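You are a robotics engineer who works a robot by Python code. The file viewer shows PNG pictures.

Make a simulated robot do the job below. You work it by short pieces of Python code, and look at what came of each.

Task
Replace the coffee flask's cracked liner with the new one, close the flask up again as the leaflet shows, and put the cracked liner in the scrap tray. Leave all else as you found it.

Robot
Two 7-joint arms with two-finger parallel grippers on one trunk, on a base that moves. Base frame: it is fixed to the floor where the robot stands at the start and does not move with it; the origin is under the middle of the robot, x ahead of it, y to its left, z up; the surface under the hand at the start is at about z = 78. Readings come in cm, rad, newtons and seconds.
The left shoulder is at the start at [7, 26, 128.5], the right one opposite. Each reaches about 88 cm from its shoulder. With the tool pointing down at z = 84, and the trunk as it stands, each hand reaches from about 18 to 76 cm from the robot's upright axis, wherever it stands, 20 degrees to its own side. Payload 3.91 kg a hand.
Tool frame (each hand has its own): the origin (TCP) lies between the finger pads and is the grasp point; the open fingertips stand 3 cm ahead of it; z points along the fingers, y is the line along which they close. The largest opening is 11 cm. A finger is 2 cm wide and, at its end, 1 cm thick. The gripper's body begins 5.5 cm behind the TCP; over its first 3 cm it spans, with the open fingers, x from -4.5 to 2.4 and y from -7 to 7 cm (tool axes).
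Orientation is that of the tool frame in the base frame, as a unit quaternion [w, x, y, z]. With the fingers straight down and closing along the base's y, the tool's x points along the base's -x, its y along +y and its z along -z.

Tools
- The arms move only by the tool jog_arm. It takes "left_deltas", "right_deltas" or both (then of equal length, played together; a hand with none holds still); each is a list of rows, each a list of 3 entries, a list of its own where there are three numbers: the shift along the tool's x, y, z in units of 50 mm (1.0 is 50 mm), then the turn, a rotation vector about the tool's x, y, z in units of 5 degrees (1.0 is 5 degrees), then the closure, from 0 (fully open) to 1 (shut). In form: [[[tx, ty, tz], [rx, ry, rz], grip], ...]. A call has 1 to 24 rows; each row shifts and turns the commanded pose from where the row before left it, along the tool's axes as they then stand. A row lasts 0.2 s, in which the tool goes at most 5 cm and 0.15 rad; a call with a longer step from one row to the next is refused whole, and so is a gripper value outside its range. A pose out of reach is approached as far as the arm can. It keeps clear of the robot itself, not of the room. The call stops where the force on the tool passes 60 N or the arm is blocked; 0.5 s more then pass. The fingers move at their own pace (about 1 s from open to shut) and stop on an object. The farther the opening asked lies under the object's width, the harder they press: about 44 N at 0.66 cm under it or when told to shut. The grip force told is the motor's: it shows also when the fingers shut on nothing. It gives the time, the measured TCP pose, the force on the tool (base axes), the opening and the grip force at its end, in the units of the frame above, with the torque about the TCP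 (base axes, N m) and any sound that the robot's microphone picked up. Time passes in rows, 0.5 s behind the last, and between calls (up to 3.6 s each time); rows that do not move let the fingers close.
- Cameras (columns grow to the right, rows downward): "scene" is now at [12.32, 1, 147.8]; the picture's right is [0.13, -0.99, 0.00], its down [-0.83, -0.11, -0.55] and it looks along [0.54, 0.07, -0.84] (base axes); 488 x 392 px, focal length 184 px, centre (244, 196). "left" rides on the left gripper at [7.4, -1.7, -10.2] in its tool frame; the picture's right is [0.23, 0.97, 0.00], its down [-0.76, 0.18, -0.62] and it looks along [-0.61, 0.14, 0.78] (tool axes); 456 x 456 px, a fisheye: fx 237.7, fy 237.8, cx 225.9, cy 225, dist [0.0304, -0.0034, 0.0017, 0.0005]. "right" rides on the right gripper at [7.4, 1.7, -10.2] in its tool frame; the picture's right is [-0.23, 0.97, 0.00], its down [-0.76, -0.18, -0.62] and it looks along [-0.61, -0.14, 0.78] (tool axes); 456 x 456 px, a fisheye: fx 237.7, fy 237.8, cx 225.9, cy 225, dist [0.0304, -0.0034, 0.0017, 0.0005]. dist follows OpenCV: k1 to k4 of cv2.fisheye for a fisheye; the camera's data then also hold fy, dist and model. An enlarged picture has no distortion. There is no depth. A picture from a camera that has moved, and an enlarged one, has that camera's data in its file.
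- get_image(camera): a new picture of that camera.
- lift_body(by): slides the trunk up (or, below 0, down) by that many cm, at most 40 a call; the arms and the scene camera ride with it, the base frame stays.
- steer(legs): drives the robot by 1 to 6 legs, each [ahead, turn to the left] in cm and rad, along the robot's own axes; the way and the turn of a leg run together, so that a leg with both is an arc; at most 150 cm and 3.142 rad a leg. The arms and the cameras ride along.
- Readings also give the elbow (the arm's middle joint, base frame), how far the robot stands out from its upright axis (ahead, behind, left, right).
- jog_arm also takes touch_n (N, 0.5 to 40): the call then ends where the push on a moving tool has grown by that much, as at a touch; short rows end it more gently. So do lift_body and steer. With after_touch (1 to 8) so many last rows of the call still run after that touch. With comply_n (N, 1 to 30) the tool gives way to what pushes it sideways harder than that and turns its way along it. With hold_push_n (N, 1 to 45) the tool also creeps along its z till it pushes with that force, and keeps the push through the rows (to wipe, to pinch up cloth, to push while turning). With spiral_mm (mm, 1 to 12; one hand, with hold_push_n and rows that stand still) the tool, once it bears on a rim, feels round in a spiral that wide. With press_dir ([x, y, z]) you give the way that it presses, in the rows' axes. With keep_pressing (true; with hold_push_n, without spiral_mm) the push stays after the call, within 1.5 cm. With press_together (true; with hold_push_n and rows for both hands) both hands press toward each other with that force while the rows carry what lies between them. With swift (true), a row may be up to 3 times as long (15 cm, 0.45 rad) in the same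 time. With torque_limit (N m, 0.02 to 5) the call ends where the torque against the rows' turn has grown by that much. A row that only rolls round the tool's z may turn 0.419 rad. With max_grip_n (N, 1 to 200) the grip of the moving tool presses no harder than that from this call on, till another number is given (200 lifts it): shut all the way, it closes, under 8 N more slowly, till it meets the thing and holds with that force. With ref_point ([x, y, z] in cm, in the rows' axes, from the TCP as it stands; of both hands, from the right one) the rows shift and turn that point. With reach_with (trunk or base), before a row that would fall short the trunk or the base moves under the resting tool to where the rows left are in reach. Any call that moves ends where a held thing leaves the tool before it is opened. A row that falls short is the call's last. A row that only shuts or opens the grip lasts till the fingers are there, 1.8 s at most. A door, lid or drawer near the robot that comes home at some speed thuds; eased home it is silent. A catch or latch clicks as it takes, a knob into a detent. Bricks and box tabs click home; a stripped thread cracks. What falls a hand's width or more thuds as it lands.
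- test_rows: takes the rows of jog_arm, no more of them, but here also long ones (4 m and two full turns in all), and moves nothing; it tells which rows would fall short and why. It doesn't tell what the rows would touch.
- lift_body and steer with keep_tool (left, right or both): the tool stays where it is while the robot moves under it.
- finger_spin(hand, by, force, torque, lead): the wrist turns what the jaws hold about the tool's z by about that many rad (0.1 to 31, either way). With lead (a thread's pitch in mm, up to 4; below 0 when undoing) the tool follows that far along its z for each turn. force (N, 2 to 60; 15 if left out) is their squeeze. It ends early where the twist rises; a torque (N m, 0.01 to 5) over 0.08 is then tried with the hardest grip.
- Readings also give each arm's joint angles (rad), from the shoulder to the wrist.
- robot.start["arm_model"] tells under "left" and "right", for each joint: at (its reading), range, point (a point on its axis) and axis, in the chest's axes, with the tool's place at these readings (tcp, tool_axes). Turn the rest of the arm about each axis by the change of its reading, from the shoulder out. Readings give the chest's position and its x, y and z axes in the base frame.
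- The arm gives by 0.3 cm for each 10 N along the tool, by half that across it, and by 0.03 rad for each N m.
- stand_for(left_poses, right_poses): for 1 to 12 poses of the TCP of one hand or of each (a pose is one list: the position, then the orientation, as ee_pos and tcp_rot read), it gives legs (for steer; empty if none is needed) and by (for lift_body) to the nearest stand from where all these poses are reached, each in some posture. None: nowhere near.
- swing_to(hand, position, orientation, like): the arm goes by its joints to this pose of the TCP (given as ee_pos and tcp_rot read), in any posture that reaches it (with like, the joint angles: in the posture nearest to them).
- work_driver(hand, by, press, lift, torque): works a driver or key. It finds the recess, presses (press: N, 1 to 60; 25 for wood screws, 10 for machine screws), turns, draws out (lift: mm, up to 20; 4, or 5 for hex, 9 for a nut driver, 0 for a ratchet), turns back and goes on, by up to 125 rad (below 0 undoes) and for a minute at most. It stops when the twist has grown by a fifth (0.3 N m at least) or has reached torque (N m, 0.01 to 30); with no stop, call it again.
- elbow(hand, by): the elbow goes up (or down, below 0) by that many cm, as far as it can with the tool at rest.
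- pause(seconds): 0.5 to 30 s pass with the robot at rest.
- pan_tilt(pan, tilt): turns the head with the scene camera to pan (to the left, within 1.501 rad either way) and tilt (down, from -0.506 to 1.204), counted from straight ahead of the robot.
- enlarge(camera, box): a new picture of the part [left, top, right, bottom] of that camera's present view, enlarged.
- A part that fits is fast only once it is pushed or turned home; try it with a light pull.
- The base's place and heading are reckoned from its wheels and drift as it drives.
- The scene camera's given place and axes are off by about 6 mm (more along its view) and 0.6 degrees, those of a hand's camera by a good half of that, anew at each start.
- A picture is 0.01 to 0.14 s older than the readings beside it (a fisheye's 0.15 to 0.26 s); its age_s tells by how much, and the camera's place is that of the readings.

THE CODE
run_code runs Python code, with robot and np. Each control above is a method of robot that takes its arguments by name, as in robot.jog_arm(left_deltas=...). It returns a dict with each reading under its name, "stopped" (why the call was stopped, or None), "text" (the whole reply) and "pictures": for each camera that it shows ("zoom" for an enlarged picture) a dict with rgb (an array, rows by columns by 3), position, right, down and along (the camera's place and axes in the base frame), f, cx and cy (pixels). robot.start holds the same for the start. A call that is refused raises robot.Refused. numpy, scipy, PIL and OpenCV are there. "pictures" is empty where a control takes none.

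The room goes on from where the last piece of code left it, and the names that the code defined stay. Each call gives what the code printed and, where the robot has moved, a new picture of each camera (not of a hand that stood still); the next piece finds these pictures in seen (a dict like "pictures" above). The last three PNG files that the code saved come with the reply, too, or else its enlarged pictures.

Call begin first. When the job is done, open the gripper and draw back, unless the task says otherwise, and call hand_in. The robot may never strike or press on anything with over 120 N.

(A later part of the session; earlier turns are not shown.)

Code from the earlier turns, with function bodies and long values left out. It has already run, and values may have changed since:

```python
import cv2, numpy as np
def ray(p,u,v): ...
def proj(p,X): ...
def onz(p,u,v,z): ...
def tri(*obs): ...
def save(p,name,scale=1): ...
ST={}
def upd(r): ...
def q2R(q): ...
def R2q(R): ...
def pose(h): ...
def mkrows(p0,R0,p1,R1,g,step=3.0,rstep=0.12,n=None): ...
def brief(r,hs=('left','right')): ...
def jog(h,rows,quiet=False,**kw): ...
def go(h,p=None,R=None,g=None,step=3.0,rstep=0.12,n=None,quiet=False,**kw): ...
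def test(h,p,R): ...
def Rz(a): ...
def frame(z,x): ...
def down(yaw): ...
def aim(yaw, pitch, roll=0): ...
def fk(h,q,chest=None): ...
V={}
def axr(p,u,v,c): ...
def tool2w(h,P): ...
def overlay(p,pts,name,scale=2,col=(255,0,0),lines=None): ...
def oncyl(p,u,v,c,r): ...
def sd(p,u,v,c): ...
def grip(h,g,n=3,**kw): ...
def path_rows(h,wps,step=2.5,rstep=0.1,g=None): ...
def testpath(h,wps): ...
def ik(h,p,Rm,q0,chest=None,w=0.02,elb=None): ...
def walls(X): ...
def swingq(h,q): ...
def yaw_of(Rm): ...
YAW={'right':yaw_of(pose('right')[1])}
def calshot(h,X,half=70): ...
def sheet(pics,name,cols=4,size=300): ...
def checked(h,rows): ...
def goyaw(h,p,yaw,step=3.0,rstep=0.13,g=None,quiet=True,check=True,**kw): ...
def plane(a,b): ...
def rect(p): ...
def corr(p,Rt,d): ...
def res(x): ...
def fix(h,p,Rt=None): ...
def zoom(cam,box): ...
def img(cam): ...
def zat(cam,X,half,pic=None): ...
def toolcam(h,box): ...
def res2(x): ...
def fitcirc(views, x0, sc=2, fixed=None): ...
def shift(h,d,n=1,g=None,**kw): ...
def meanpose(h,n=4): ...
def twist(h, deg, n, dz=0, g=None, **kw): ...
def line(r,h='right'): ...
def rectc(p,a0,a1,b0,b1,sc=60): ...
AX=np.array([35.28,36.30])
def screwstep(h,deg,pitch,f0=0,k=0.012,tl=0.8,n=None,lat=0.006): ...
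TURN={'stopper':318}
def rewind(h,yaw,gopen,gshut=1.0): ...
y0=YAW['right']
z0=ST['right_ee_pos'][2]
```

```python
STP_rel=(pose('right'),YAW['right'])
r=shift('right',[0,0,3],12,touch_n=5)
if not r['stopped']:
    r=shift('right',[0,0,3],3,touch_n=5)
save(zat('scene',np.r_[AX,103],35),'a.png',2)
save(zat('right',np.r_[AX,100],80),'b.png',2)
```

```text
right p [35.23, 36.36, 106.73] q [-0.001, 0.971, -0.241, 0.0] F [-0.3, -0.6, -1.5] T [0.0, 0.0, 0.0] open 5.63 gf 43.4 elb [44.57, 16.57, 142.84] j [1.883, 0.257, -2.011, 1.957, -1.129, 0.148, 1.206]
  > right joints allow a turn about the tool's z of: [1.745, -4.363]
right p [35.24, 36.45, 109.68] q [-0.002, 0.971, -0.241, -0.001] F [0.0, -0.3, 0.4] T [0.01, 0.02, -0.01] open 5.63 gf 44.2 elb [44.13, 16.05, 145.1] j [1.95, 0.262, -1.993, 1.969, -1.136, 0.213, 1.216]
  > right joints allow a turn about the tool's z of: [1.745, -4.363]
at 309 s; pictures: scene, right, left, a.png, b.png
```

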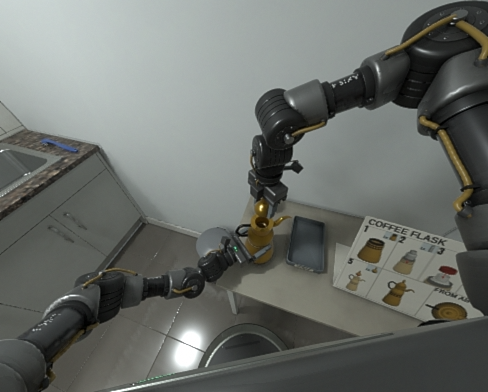

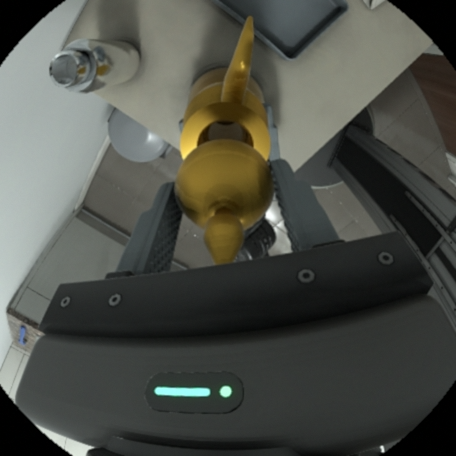

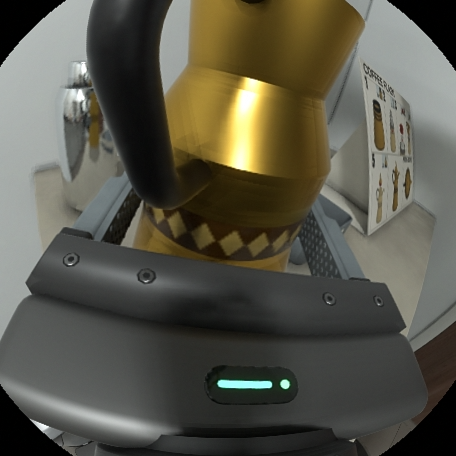

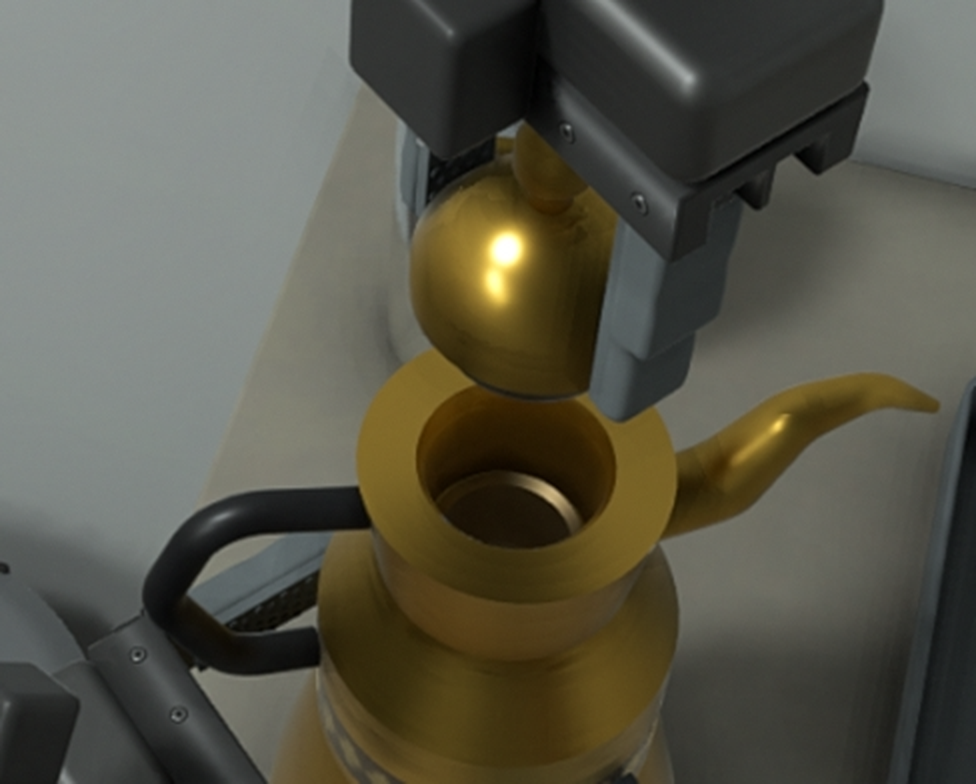

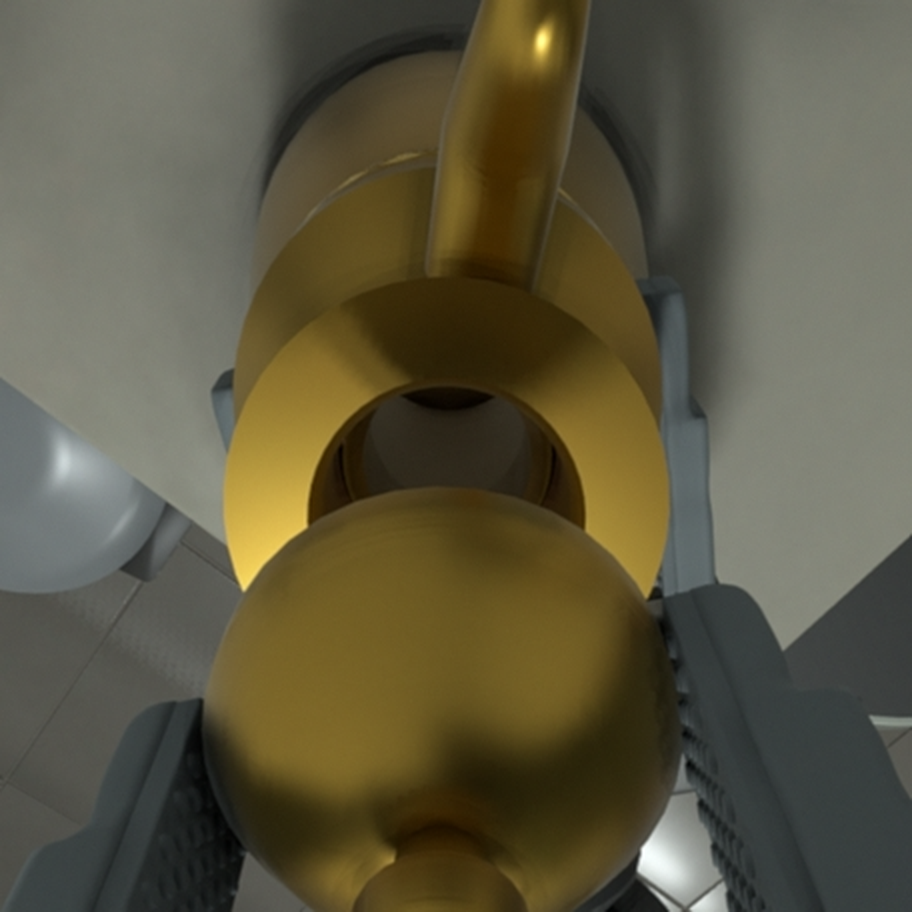

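```python
for wps in ([([36,22,108],down(150)),([30,14,97],down(150)),([27.5,13,84],down(150))],
            [([36,22,108],down(120)),([31,14,97],down(100)),([27.5,11,84],down(97))],
            [([36,22,108],down(150)),([30,14,95],down(150)),([26,1,83],down(150))],
            [([36,22,108],down(150)),([28,22,95],down(100)),([24,24,81],down(97))],
            [([46,30,108],down(120)),([56,32,100],down(97)),([56,32,82],down(97))],
            [([46,30,108],down(120)),([46,31.5,100],down(97)),([46,31.5,81],down(97))]):
    testpath('right',wps)
```

```text
9 right hand would fall short: row 6 (row 6: joint 3, 4 at its end (1 is at the shoulder); short by 5.0 cm and 0.0 rad; another posture of the arm reaches the last pose; with reach_with the robot looks for a place from which the rows are in reach)
9 every row is in reach
10 every row is in reach
9 every row is in reach
9 every row is in reach
9 every row is in reach
at 309 s; pictures: scene
```

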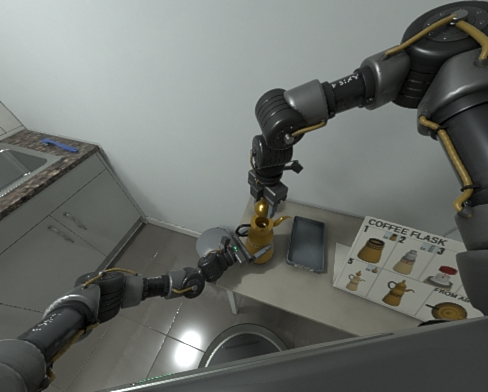

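```python
def run(h,wps,step=2.5,rstep=0.1,quiet=False,**kw):
    checked(h,path_rows(h,wps,5,0.3))
    r=jog(h,path_rows(h,wps,step,rstep),quiet=quiet,**kw)
    if h in YAW:
        y1=yaw_of(pose(h)[1]); YAW[h]=y1+360*round((YAW[h]-y1)/360)
    return r
PS=np.array([28.,-1.])
r=run('right',[([38,22,108],down(150)),([33,14,94],down(150)),([PS[0],PS[1],87],down(150))])
print(fk('right',ST['right_joint angles'])[2])
save(zat('left',np.r_[PS,83],40),'a.png',2)
```

```text
right p [27.83, -1.0, 87.04] q [0.002, 0.966, -0.26, 0.004] F [-0.4, 0.1, 0.0] T [-0.02, 0.01, 0.01] open 5.63 gf 43.9 elb [42.55, -18.54, 123.52] j [1.1, 1.197, -2.15, 2.426, -0.883, -0.848, 0.552]
  > right joints allow a turn about the tool's z of: [2.443, -3.491]
[[  7.255   7.184 132.299]
 [ 11.486   1.31  132.3  ]
 [ 20.659  -5.105 130.411]
 [ 42.631 -18.509 123.407]
 [ 33.341  -0.825 111.2  ]
 [ 27.576  -0.967 106.009]
 [ 27.628  -0.984 100.509]]
at 313 s; pictures: scene, right, left, a.png
```

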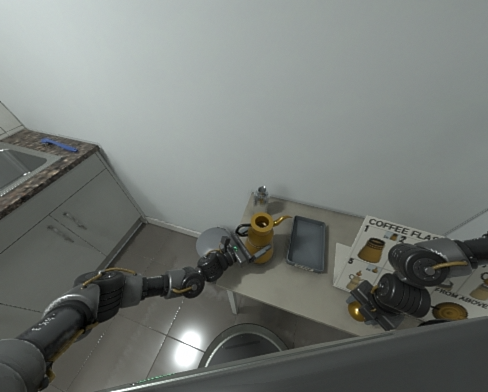

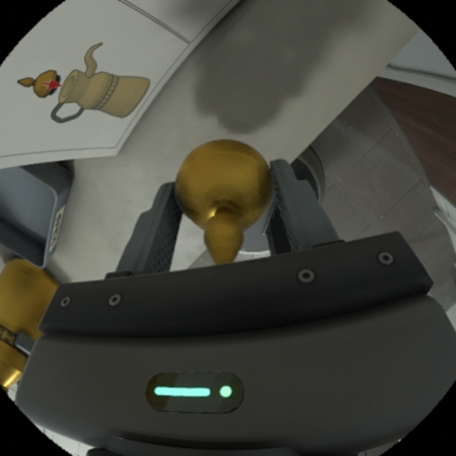

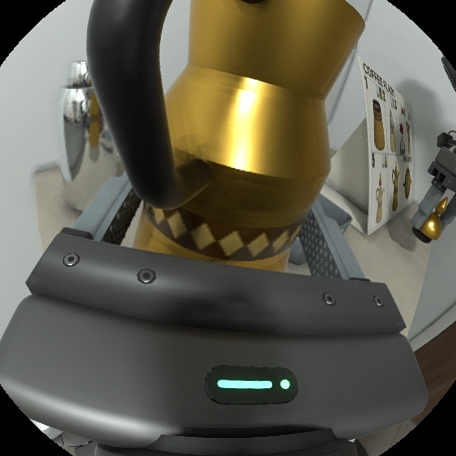

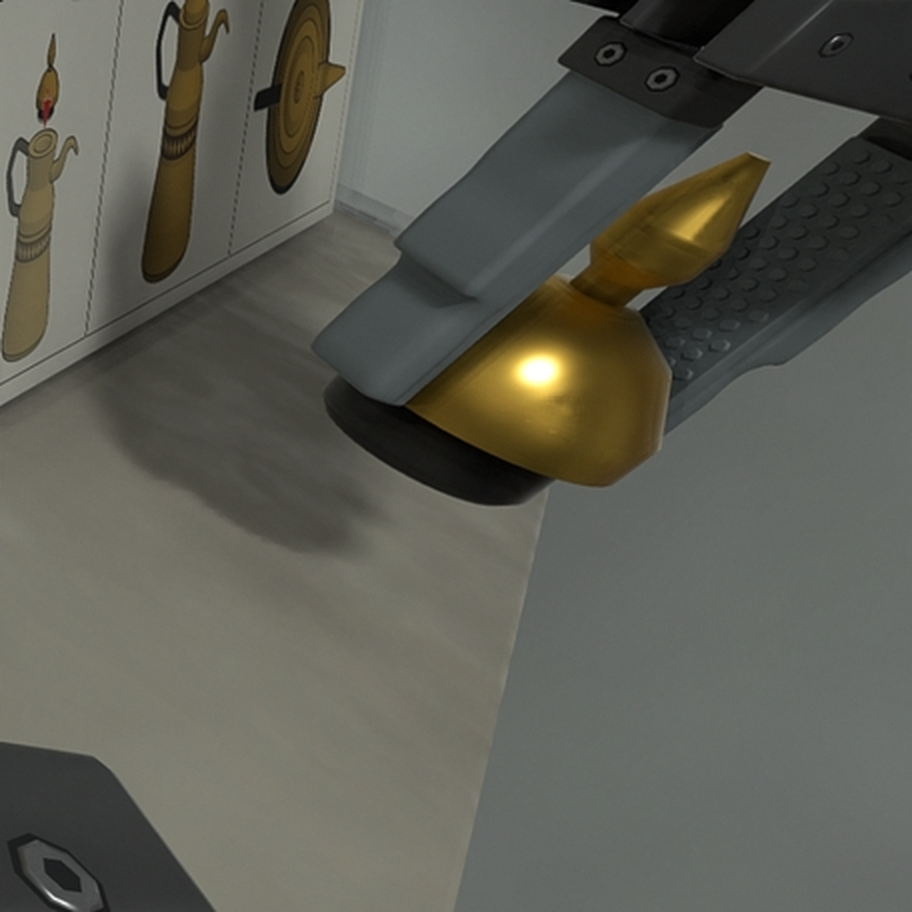

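```python
r=run('right',[([PS[0],PS[1],83.5],down(150))],step=0.8,touch_n=4)
if not r['stopped']: r=shift('right',[0,0,-2.4],20,touch_n=3)
```

```text
right p [28.01, -1.08, 83.58] q [-0.002, 0.965, -0.261, 0.001] F [-0.1, 0.1, -0.3] T [0.01, 0.0, 0.0] open 5.63 gf 44.3 elb [41.75, -18.8, 121.98] j [0.984, 1.19, -2.121, 2.309, -0.712, -0.836, 0.368]
  > right joints allow a turn about the tool's z of: [2.618, -3.316]
STOPPED: stopped in row 11 (right hand): the force on the tool changed by as much as was asked; the commanded pose now lies on the row's line, as far along as the tool got
right p [28.02, -1.14, 82.45] q [-0.003, 0.965, -0.262, 0.001] F [0.0, -0.6, 0.9] T [0.01, 0.01, 0.03] open 5.63 gf 44.2 elb [41.74, -18.71, 121.11] j [0.956, 1.178, -2.114, 2.278, -0.674, -0.833, 0.335]
  > right joints allow a turn about the tool's z of: [2.618, -3.316]
  > stopped in row 11 (right hand): the force on the tool changed by as much as was asked; the commanded pose now lies on the row's line, as far along as the tool got
at 318 s; pictures: scene, right
```

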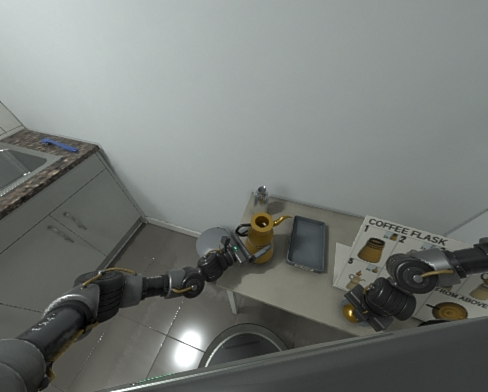

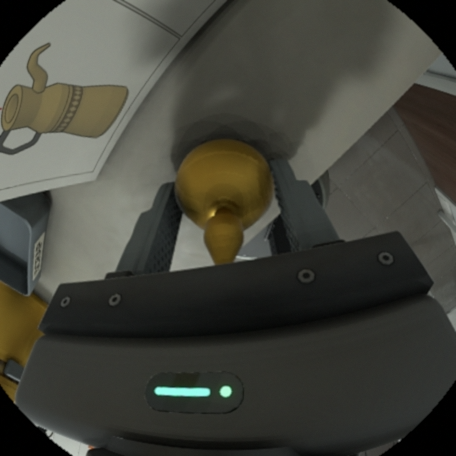

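```python
PS_pose=pose('right')
r=grip('right',0.3,4,quiet=True)
r=run('right',[([28.3,-1.1,87],down(150)),([29.5,-1.8,90.5],down(150))],step=1.0,touch_n=4)
save(img('right'),'a.png',2)
r=run('right',[([34,12,94],down(150)),([39,20,108],down(140)),([37,32,110],down(129))])
upd(robot.pause(seconds=0.5))
ZH=zat('right',np.r_[AX,98],75); save(ZH,'b.png',2)
```

```text
right p [29.52, -1.83, 90.77] q [0.0, 0.967, -0.256, -0.002] F [0.4, -0.4, 0.4] T [-0.03, 0.01, 0.01] open 7.77 gf 0.1 elb [41.83, -21.3, 126.23] j [1.204, 1.297, -2.082, 2.494, -1.04, -0.719, 0.592]
  > right joints allow a turn about the tool's z of: [2.443, -3.491]
right p [36.92, 32.19, 109.63] q [0.003, 0.903, -0.43, 0.001] F [0.0, 0.1, -0.4] T [0.03, -0.01, -0.01] open 7.77 gf 0.0 elb [45.94, 11.9, 143.32] j [1.909, 0.394, -1.925, 2.058, -1.237, 0.182, 1.578]
  > right joints allow a turn about the tool's z of: [1.396, -4.538]
at 327 s; pictures: scene, right, left, a.png, b.png
```

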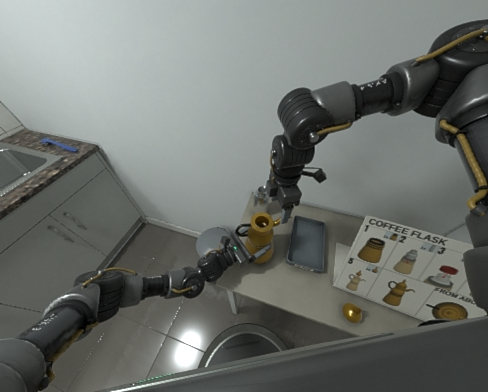

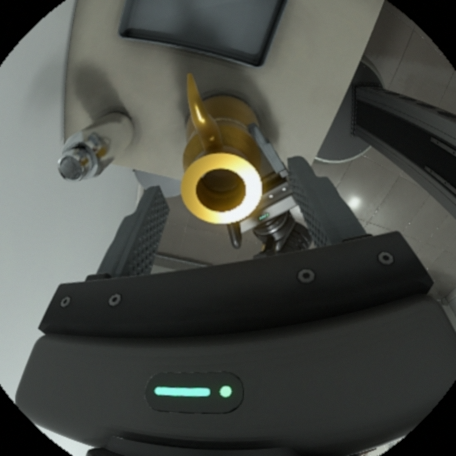

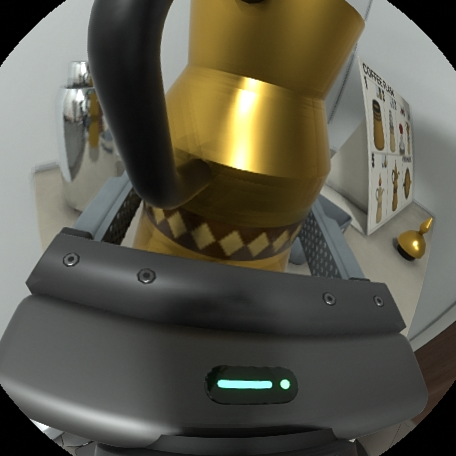

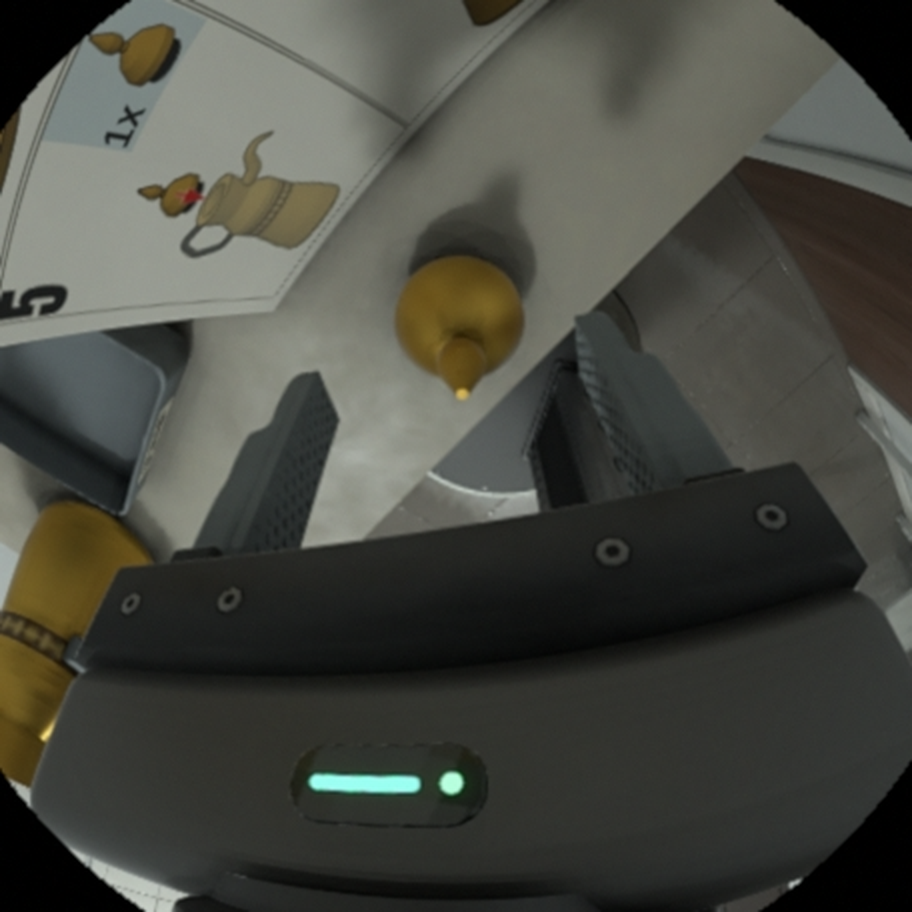

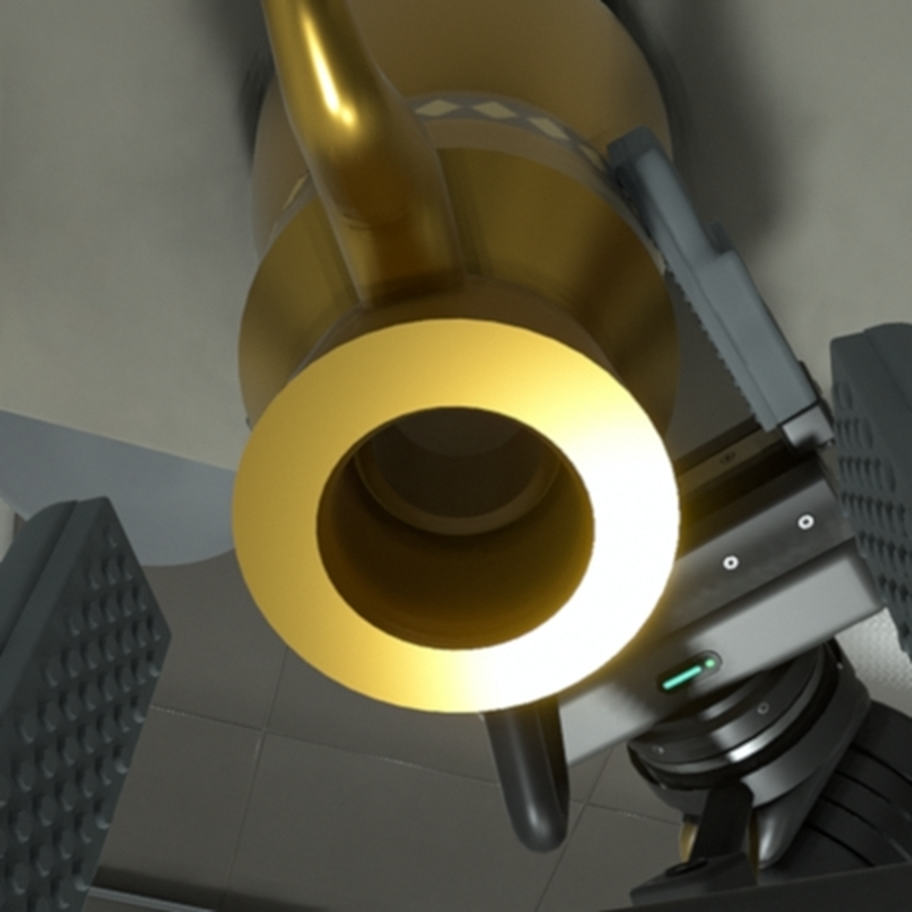

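```python
x,e=fitcirc([(ZH,[(232,515),(681,515),(456,318),(455,713),(295,378),(615,378)])],[35.3,36.3,99.66,3.9],fixed={2:99.66}); print(x,e)
x2,e=fitcirc([(ZH,[(317,527),(595,527),(456,406),(455,650)])],[35.3,36.3,99.66,2.4],fixed={2:99.66}); print(x2,e)
AX=np.array([35.25,36.40])
r=goyaw('right',np.r_[AX,106],129,g=0.12)
r=goyaw('right',np.r_[AX,99.3],129,step=0.8,touch_n=4,quiet=False)
ZH2=zat('right',np.r_[AX,98.5],100); save(ZH2,'a.png',2)
V['l11']=img('left')
```

```text
[35.229 36.376 99.66   3.911] [ 0.    0.    0.01  0.   -0.01 -0.01]
[35.247 36.368 99.66   2.433] [-0. -0.  0.  0.]
right p [35.1, 36.45, 99.38] q [-0.002, 0.901, -0.434, -0.002] F [0.7, 0.2, 0.1] T [0.0, 0.02, 0.01] open 9.66 gf 0.2 elb [45.31, 17.82, 135.72] j [1.689, 0.251, -2.005, 1.878, -1.148, -0.01, 1.55]
  > right joints allow a turn about the tool's z of: [1.396, -4.712]
at 331 s; pictures: scene, right, a.png
```

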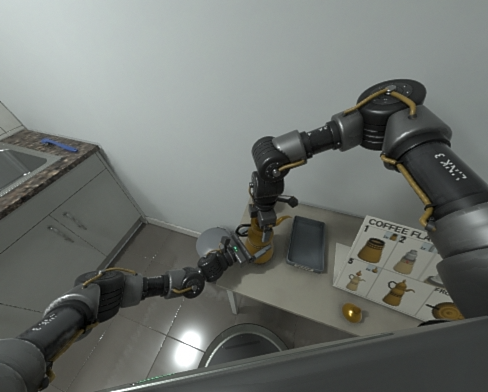

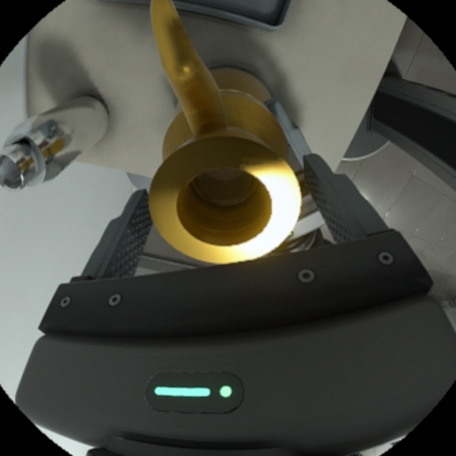

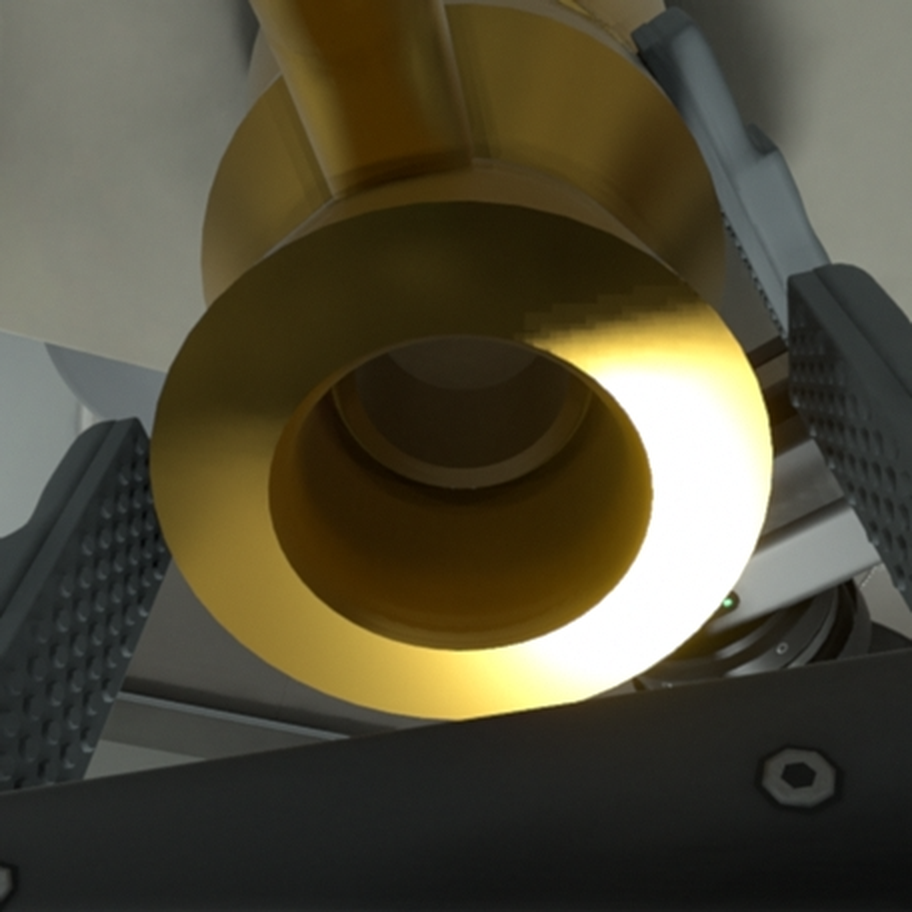

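```python
x,e=fitcirc([(ZH2,[(151,460),(773,460),(462,201),(440,719),(230,288),(690,285),(215,605),(715,600)])],[35.3,36.3,99.66,3.9],fixed={3:3.91}); p,Rm=pose('right'); print(x,e,Rm.T@(x[:3]-p))
d=x[:3]-p; d[2]=0
r=shift('right',d,1,quiet=True)
r=grip('right',0.3,3,quiet=True)
r=grip('right',1.0,4,quiet=True); line(r)
HP0=(pose('right'),YAW['right']); LOG=[]
for i in range(8):
    r=screwstep('right',2.5,0.3,f0=0,tl=1.2,n=3); line(r)
    if r['stopped']: break
```

```text
[35.166 36.495 99.04   3.91 ] [ 0.03  0.03 -0.    0.08  0.    0.   -0.08 -0.07] [ 0.008 -0.079  0.34 ]
yaw 128.6 p [35.12, 36.42, 99.43] F [-0.7, -0.6, 0.5] T [0.02, 0.02, -0.01] op 7.71 gf 41.2| other F [0.0, 0.9, 0.5] Tz 0.0 []
yaw 130.1 p [35.3, 36.31, 99.37] F [-0.9, -2.5, 0.7] T [-0.02, -0.04, -0.62] op 7.71 gf 40.7| other F [2.7, -0.4, 1.2] Tz 0.52 []
yaw 132.4 p [35.33, 36.32, 99.38] F [-2.5, -2.7, 2.1] T [0.01, 0.01, -0.58] op 7.71 gf 40.7| other F [2.3, 0.1, 1.0] Tz 0.54 []
yaw 134.8 p [35.29, 36.3, 99.37] F [-1.2, -3.3, 1.2] T [0.03, -0.06, -0.59] op 7.71 gf 40.9| other F [1.6, -0.6, -0.3] Tz 0.59 []
yaw 137.7 p [35.28, 36.3, 99.38] F [-0.9, -2.6, 0.8] T [0.01, -0.07, -0.54] op 7.71 gf 40.9| other F [1.8, -0.3, 0.4] Tz 0.53 []
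yaw 140.4 p [35.25, 36.29, 99.37] F [-0.6, -3.3, 0.1] T [0.01, 0.01, -0.44] op 7.71 gf 41.1| other F [0.1, 0.6, -1.5] Tz 0.5 []
yaw 142.7 p [35.25, 36.29, 99.38] F [0.4, -2.4, -0.5] T [-0.08, -0.06, -0.4] op 7.71 gf 41.2| other F [-0.8, -0.2, 1.0] Tz 0.42 []
yaw 145.2 p [35.25, 36.27, 99.37] F [-2.5, -1.7, 0.4] T [0.04, 0.0, -0.35] op 7.71 gf 40.8| other F [0.0, 0.3, -0.1] Tz 0.34 []
yaw 147.8 p [35.18, 36.44, 99.31] F [1.2, -1.7, -0.3] T [-0.03, 0.0, -0.27] op 7.71 gf 40.4| other F [-1.2, 0.0, 1.0] Tz 0.38 []
at 341 s; pictures: scene, right, left
```

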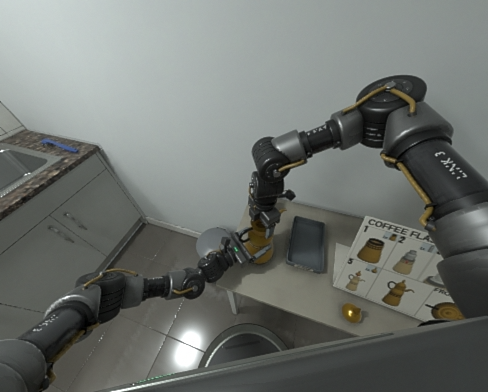

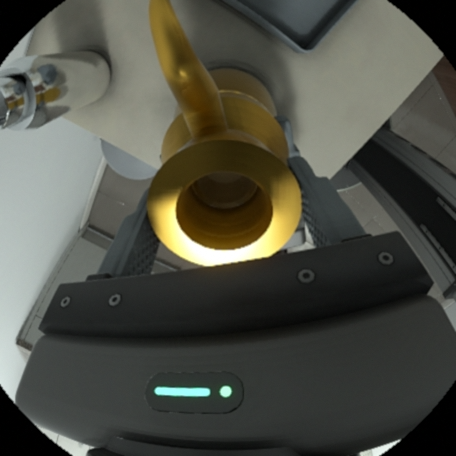

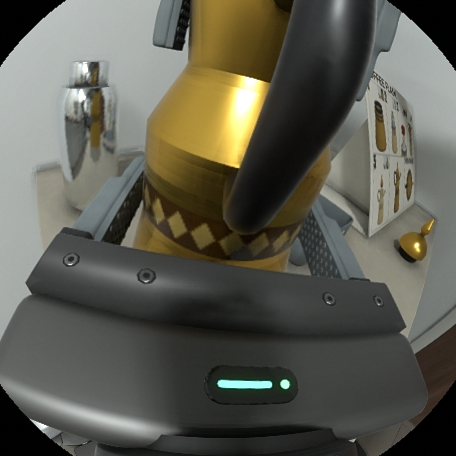

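```python
while YAW['right']<300:
    r=screwstep('right',min(15,308.6-YAW['right']),0.33,f0=-2,k=0.012,tl=0.3); line(r)
    if r['stopped'] or 'out of reach' in r['text']: break
save(img('left'),'a.png',2)
```

```text
yaw 163.6 p [35.15, 36.43, 99.33] F [2.4, -2.1, -0.2] T [0.02, -0.03, -0.04] op 7.71 gf 41.1| other F [-1.1, -0.3, 0.8] Tz 0.12 []
yaw 178.7 p [35.15, 36.41, 99.34] F [-1.0, -0.6, -0.5] T [-0.12, 0.01, -0.07] op 7.71 gf 40.6| other F [-1.6, 0.4, 0.0] Tz -0.09 []
yaw 193.4 p [35.23, 36.55, 99.47] F [-2.0, -2.5, -0.8] T [-0.01, -0.04, -0.05] op 7.71 gf 40.4| other F [0.2, 0.6, 0.0] Tz 0.05 []
yaw 208.7 p [35.21, 36.52, 99.48] F [-0.7, -0.7, -2.8] T [0.04, 0.05, -0.04] op 7.71 gf 41.0| other F [-1.0, 0.1, -0.2] Tz 0.02 []
yaw 223.7 p [35.22, 36.52, 99.49] F [-1.7, -1.6, -1.5] T [-0.02, -0.03, -0.08] op 7.71 gf 40.9| other F [-0.4, -0.2, 0.1] Tz 0.09 []
yaw 238.4 p [35.16, 36.51, 99.57] F [-1.0, -2.6, -2.7] T [0.0, 0.09, -0.04] op 7.71 gf 41.0| other F [0.2, 0.7, 1.0] Tz 0.01 []
yaw 253.4 p [35.17, 36.47, 99.57] F [-1.7, -0.8, -2.5] T [0.01, 0.0, -0.06] op 7.71 gf 40.4| other F [0.8, 0.0, 0.4] Tz 0.08 []
yaw 268.5 p [35.24, 36.42, 99.54] F [-1.4, -0.6, -4.2] T [-0.05, -0.02, -0.04] op 7.71 gf 40.4| other F [0.1, -0.2, 1.2] Tz 0.03 []
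yaw 283.6 p [35.23, 36.43, 99.56] F [-0.8, -0.1, -2.8] T [0.07, -0.06, -0.06] op 7.71 gf 41.1| other F [1.5, 0.2, 0.2] Tz 0.04 []
yaw 298.2 p [35.05, 36.4, 99.59] F [2.4, -0.7, -0.8] T [-0.05, 0.0, -0.05] op 7.71 gf 41.0| other F [-0.5, -0.2, 1.1] Tz 0.03 []
yaw 308.9 p [35.1, 36.45, 99.61] F [0.0, -1.3, -5.4] T [-0.02, 0.01, -0.1] op 7.71 gf 41.0| other F [0.9, 0.4, -0.1] Tz 0.04 []
at 352 s; pictures: scene, right, left, a.png
```

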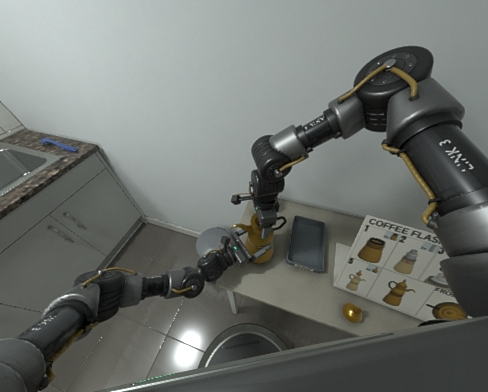

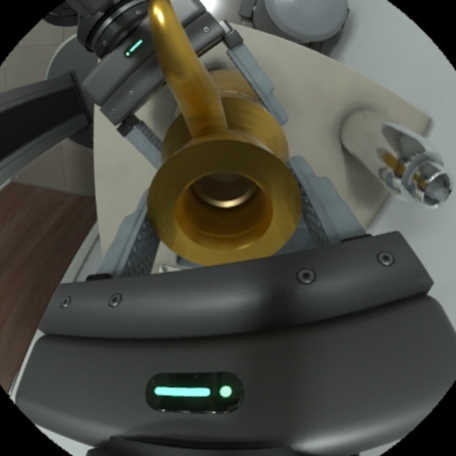

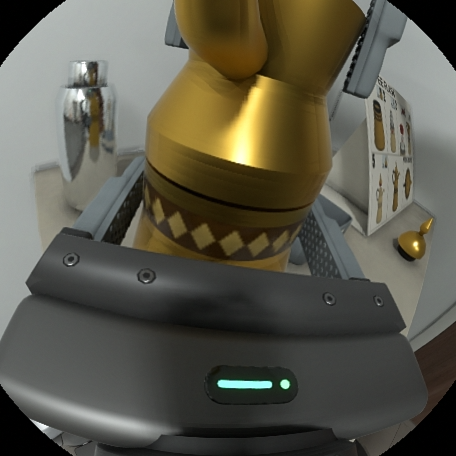

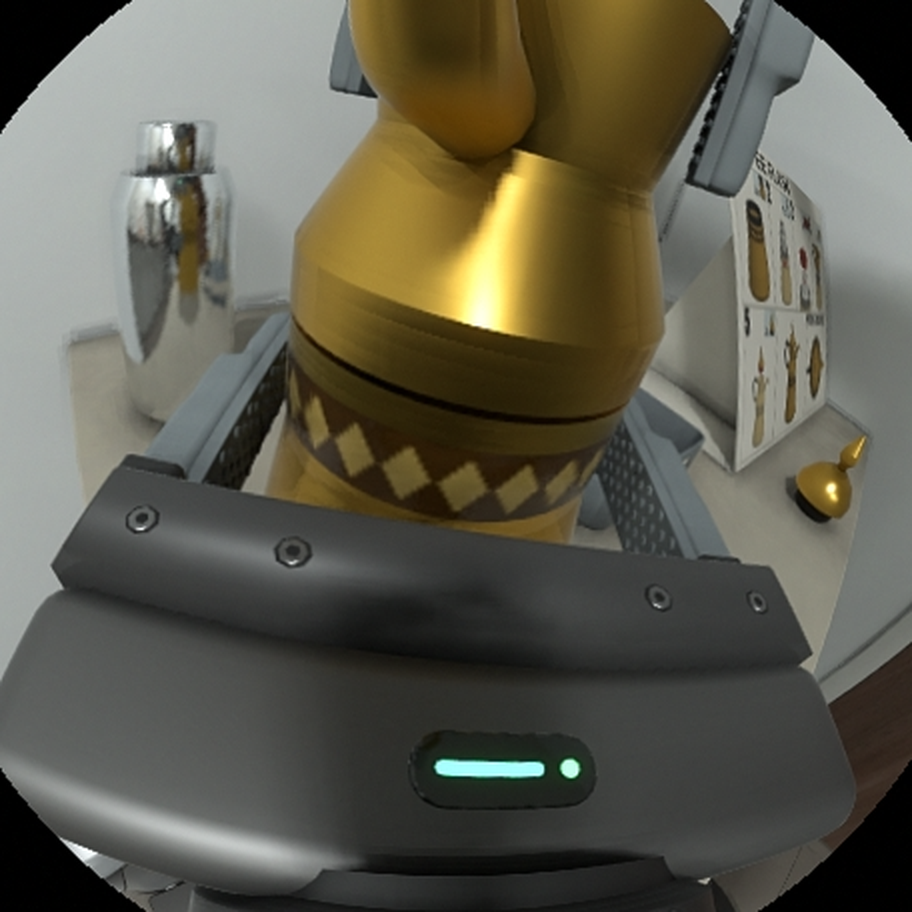

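```python
TURN['head']=YAW['right']-HP0[1]
zg=ST['right_ee_pos'][2]
r=shift('right',[0,0,-0.08],1,quiet=True)
r=grip('right',0.12,3,quiet=True)
r=goyaw('right',np.r_[AX,107],YAW['right'],step=1.5,touch_n=5)
r=goyaw('right',np.r_[AX,107],230,rstep=0.14)
upd(robot.pause(seconds=0.5))
Za=zat('right',[27.5,44,99],70); save(Za,'a.png',2)
Zb=zat('scene',[28,43,99],35); save(Zb,'b.png',2)
```

```text
at 361 s; pictures: scene, right, left, a.png, b.png
```

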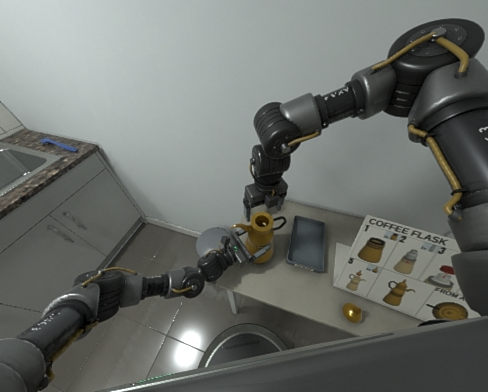

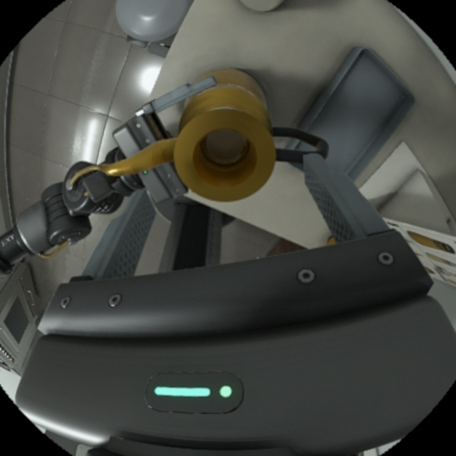

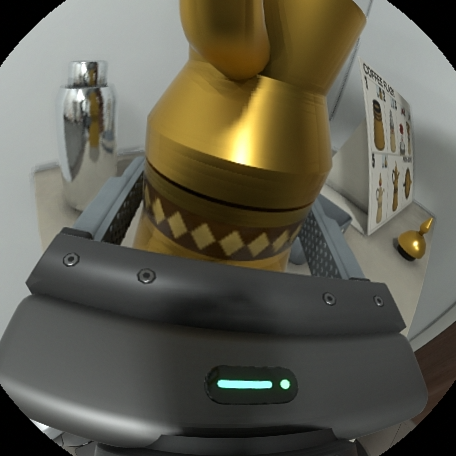

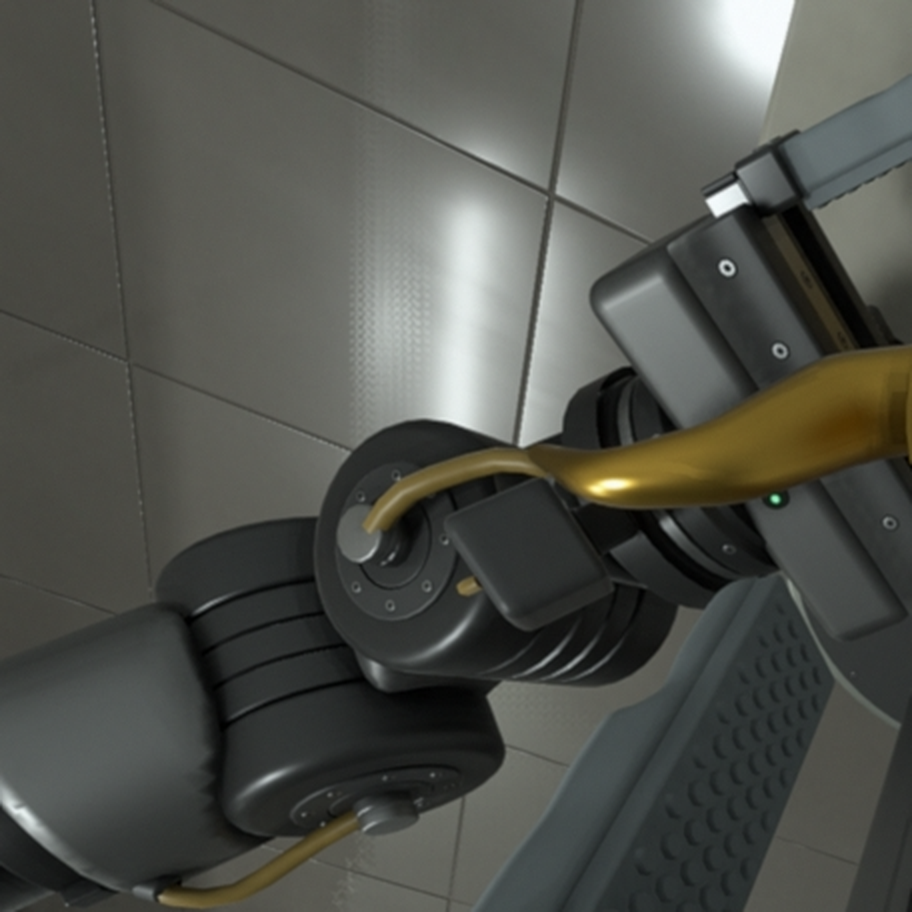

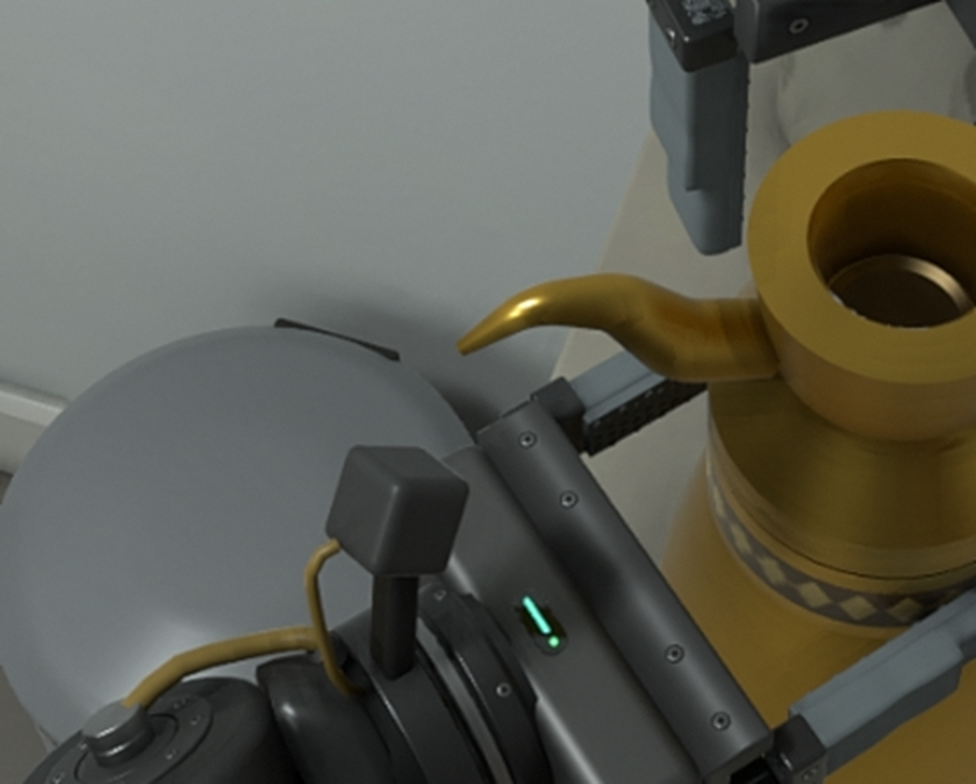

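```python
def regrip_head(yaw,z):
    r=goyaw('right',np.r_[AX,107],yaw,rstep=0.14)
    r=goyaw('right',np.r_[AX,z],yaw,step=1.2,touch_n=4)
    if r['stopped']: raise RuntimeError('touch on the way down')
    r=goyaw('right',np.r_[(AX+pose('right')[0][:2])/2,z],yaw)
    r=grip('right',0.3,3,quiet=True)
    r=grip('right',1.0,4,quiet=True); line(r); return r
def release_head():
    F=ST['right_contact_force'][2]
    r=shift('right',[0,0,np.clip(0.025*F,-0.2,0.2)],1,quiet=True)
    r=grip('right',0.12,3,quiet=True)
    r=goyaw('right',np.r_[AX,107],YAW['right'],step=1.5,touch_n=5)
def unscrew_half(yend=308.6,f0=-5):
    y0=YAW['right']; z0=ST['right_ee_pos'][2]; off=False
    while YAW['right']<yend-4:
        r=screwstep('right',min(15,yend-YAW['right']),0.35,f0=f0,k=0.015,tl=0.3); line(r)
        if r['stopped'] or 'out of reach' in r['text']: off=True; break
        if r['right_ee_pos'][2]>z0+0.4*(YAW['right']-y0)/360+0.33: off=True; break
    TURN['head']+=YAW['right']-y0; print(TURN); return off
r=regrip_head(128.6,zg)
off=unscrew_half()
```

```text
yaw 128.6 p [35.28, 36.4, 99.56] F [-2.9, -2.5, 1.9] T [-0.01, -0.04, -0.03] op 7.72 gf 40.6| other F [1.9, 2.2, -0.2] Tz 0.06 []
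yaw 143.6 p [35.28, 36.4, 99.57] F [0.6, 0.9, -1.4] T [0.01, 0.01, -0.06] op 7.72 gf 40.5| other F [-0.4, 0.9, 0.5] Tz 0.04 []
yaw 158.6 p [35.29, 36.42, 99.59] F [2.2, 1.2, -1.0] T [0.01, -0.03, -0.05] op 7.72 gf 39.7| other F [-0.6, -0.2, 0.2] Tz 0.05 []
yaw 173.6 p [35.23, 36.39, 99.74] F [-0.8, -0.4, -4.6] T [0.06, -0.02, -0.09] op 7.72 gf 40.7| other F [-0.6, 1.5, 0.0] Tz 0.07 []
yaw 188.7 p [35.2, 36.39, 99.76] F [1.5, 2.0, -4.3] T [-0.02, -0.04, -0.01] op 7.72 gf 40.7| other F [-2.0, 0.1, 1.6] Tz -0.15 []
yaw 203.7 p [35.19, 36.42, 99.78] F [1.9, 0.2, -6.2] T [0.0, 0.0, -0.1] op 7.72 gf 40.4| other F [-2.0, -1.3, 2.0] Tz 0.0 []
yaw 218.6 p [35.21, 36.44, 99.76] F [1.3, 2.0, -4.7] T [-0.19, -0.18, -0.05] op 7.72 gf 40.6| other F [-0.7, -2.1, 1.3] Tz 0.15 []
yaw 233.7 p [35.2, 36.42, 99.78] F [1.8, 2.3, -5.1] T [-0.08, -0.06, -0.05] op 7.72 gf 39.7| other F [-1.4, -1.9, 1.8] Tz 0.03 []
yaw 249.0 p [35.23, 36.43, 99.8] F [-1.4, 2.0, -3.6] T [-0.05, 0.01, -0.01] op 7.72 gf 39.9| other F [0.1, -1.2, 1.8] Tz 0.03 []
yaw 263.5 p [35.23, 36.41, 99.83] F [-1.9, 3.9, -3.9] T [-0.02, -0.07, -0.04] op 7.72 gf 40.5| other F [1.2, -2.2, 1.1] Tz 0.0 []
yaw 279.0 p [35.19, 36.43, 99.84] F [-1.8, 2.2, -4.9] T [0.06, 0.05, -0.03] op 7.72 gf 40.3| other F [1.3, -1.7, 1.1] Tz -0.02 []
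yaw 293.8 p [35.19, 36.46, 99.86] F [-1.3, 1.6, -6.3] T [-0.01, 0.02, -0.07] op 7.72 gf 40.3| other F [1.2, -2.2, 1.8] Tz 0.0 []
yaw 308.4 p [35.2, 36.38, 99.91] F [-1.7, 0.5, -4.8] T [0.0, -0.07, -0.1] op 7.72 gf 40.1| other F [0.7, 0.8, 0.7] Tz 0.05 []
{'stopper': np.float64(723.0415422660335), 'head': np.float64(360.20641469917314)}
at 382 s; pictures: scene, right, left
```

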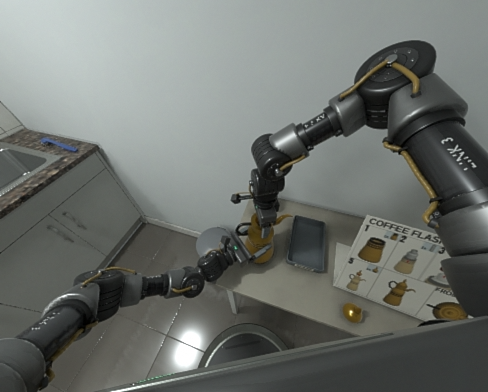

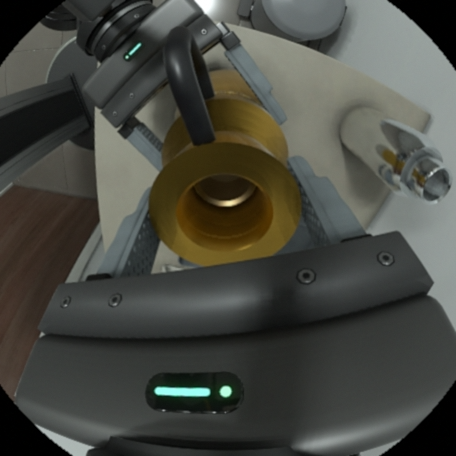

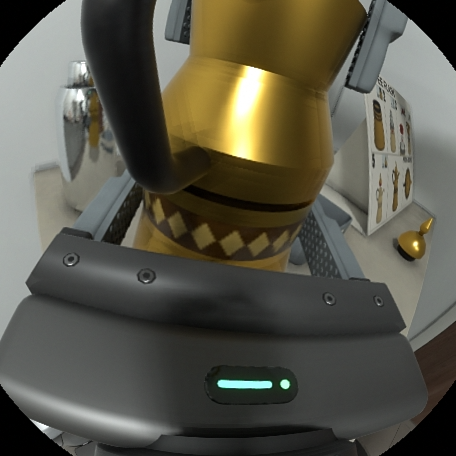

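```python
zg=ST['right_ee_pos'][2]-0.03
release_head(); r=regrip_head(128.6,zg)
off=unscrew_half(f0=-6.5); print(off)
```

```text
yaw 128.9 p [35.19, 36.37, 99.8] F [-3.1, -1.9, 0.5] T [0.04, -0.06, -0.03] op 7.69 gf 40.7| other F [1.3, 2.0, 0.8] Tz 0.03 []
yaw 143.3 p [35.19, 36.36, 99.81] F [-1.2, -1.0, -3.7] T [0.0, -0.01, -0.05] op 7.69 gf 40.9| other F [-0.2, -0.6, 0.4] Tz 0.08 []
yaw 158.4 p [35.33, 36.41, 99.94] F [-1.2, -1.0, -5.2] T [-0.04, -0.03, -0.08] op 7.69 gf 40.6| other F [-0.1, -0.1, 2.0] Tz 0.05 []
yaw 173.5 p [35.3, 36.43, 99.94] F [-0.8, -0.4, -6.8] T [-0.01, 0.0, -0.08] op 7.69 gf 40.4| other F [0.5, 0.7, 0.6] Tz 0.05 []
yaw 188.8 p [35.34, 36.4, 99.97] F [-2.4, -0.3, -3.7] T [-0.05, 0.09, -0.07] op 7.69 gf 40.1| other F [1.5, -1.3, 2.6] Tz 0.07 []
yaw 203.7 p [35.35, 36.44, 99.99] F [-2.6, -0.6, -6.1] T [-0.02, -0.04, -0.09] op 7.69 gf 39.9| other F [1.2, -0.1, 1.4] Tz 0.07 []
yaw 218.5 p [35.29, 36.36, 100.02] F [-1.5, 1.1, -6.2] T [0.02, -0.02, -0.04] op 7.69 gf 40.6| other F [-0.6, -0.9, 1.2] Tz 0.05 []
yaw 233.8 p [35.29, 36.39, 100.03] F [0.3, 0.0, -6.7] T [0.18, 0.16, -0.06] op 7.69 gf 40.5| other F [1.2, -0.5, 1.0] Tz 0.08 []
yaw 248.8 p [35.28, 36.39, 100.05] F [0.5, 0.8, -5.9] T [-0.06, -0.05, -0.05] op 7.69 gf 41.5| other F [0.5, -2.1, 2.2] Tz 0.03 []
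yaw 263.5 p [35.3, 36.37, 100.07] F [-0.9, 0.6, -6.9] T [0.01, -0.04, -0.04] op 7.69 gf 40.2| other F [1.3, -0.9, 2.5] Tz 0.06 []
yaw 278.4 p [35.33, 36.44, 99.96] F [-0.8, 0.5, -5.3] T [0.01, -0.06, 0.02] op 7.69 gf 40.4| other F [0.2, -0.9, 2.3] Tz -0.01 []
yaw 293.8 p [35.28, 36.45, 99.96] F [-0.8, -0.4, -6.2] T [-0.01, -0.05, -0.09] op 7.69 gf 41.0| other F [-0.1, -0.1, 1.5] Tz 0.08 []
yaw 308.3 p [35.33, 36.42, 100.0] F [-1.0, 0.8, -8.2] T [0.01, 0.07, -0.03] op 7.69 gf 40.4| other F [0.1, -1.3, 2.2] Tz 0.05 []
{'stopper': np.float64(723.0415422660335), 'head': np.float64(539.5904104511193)}
False
at 410 s; pictures: scene, left
```

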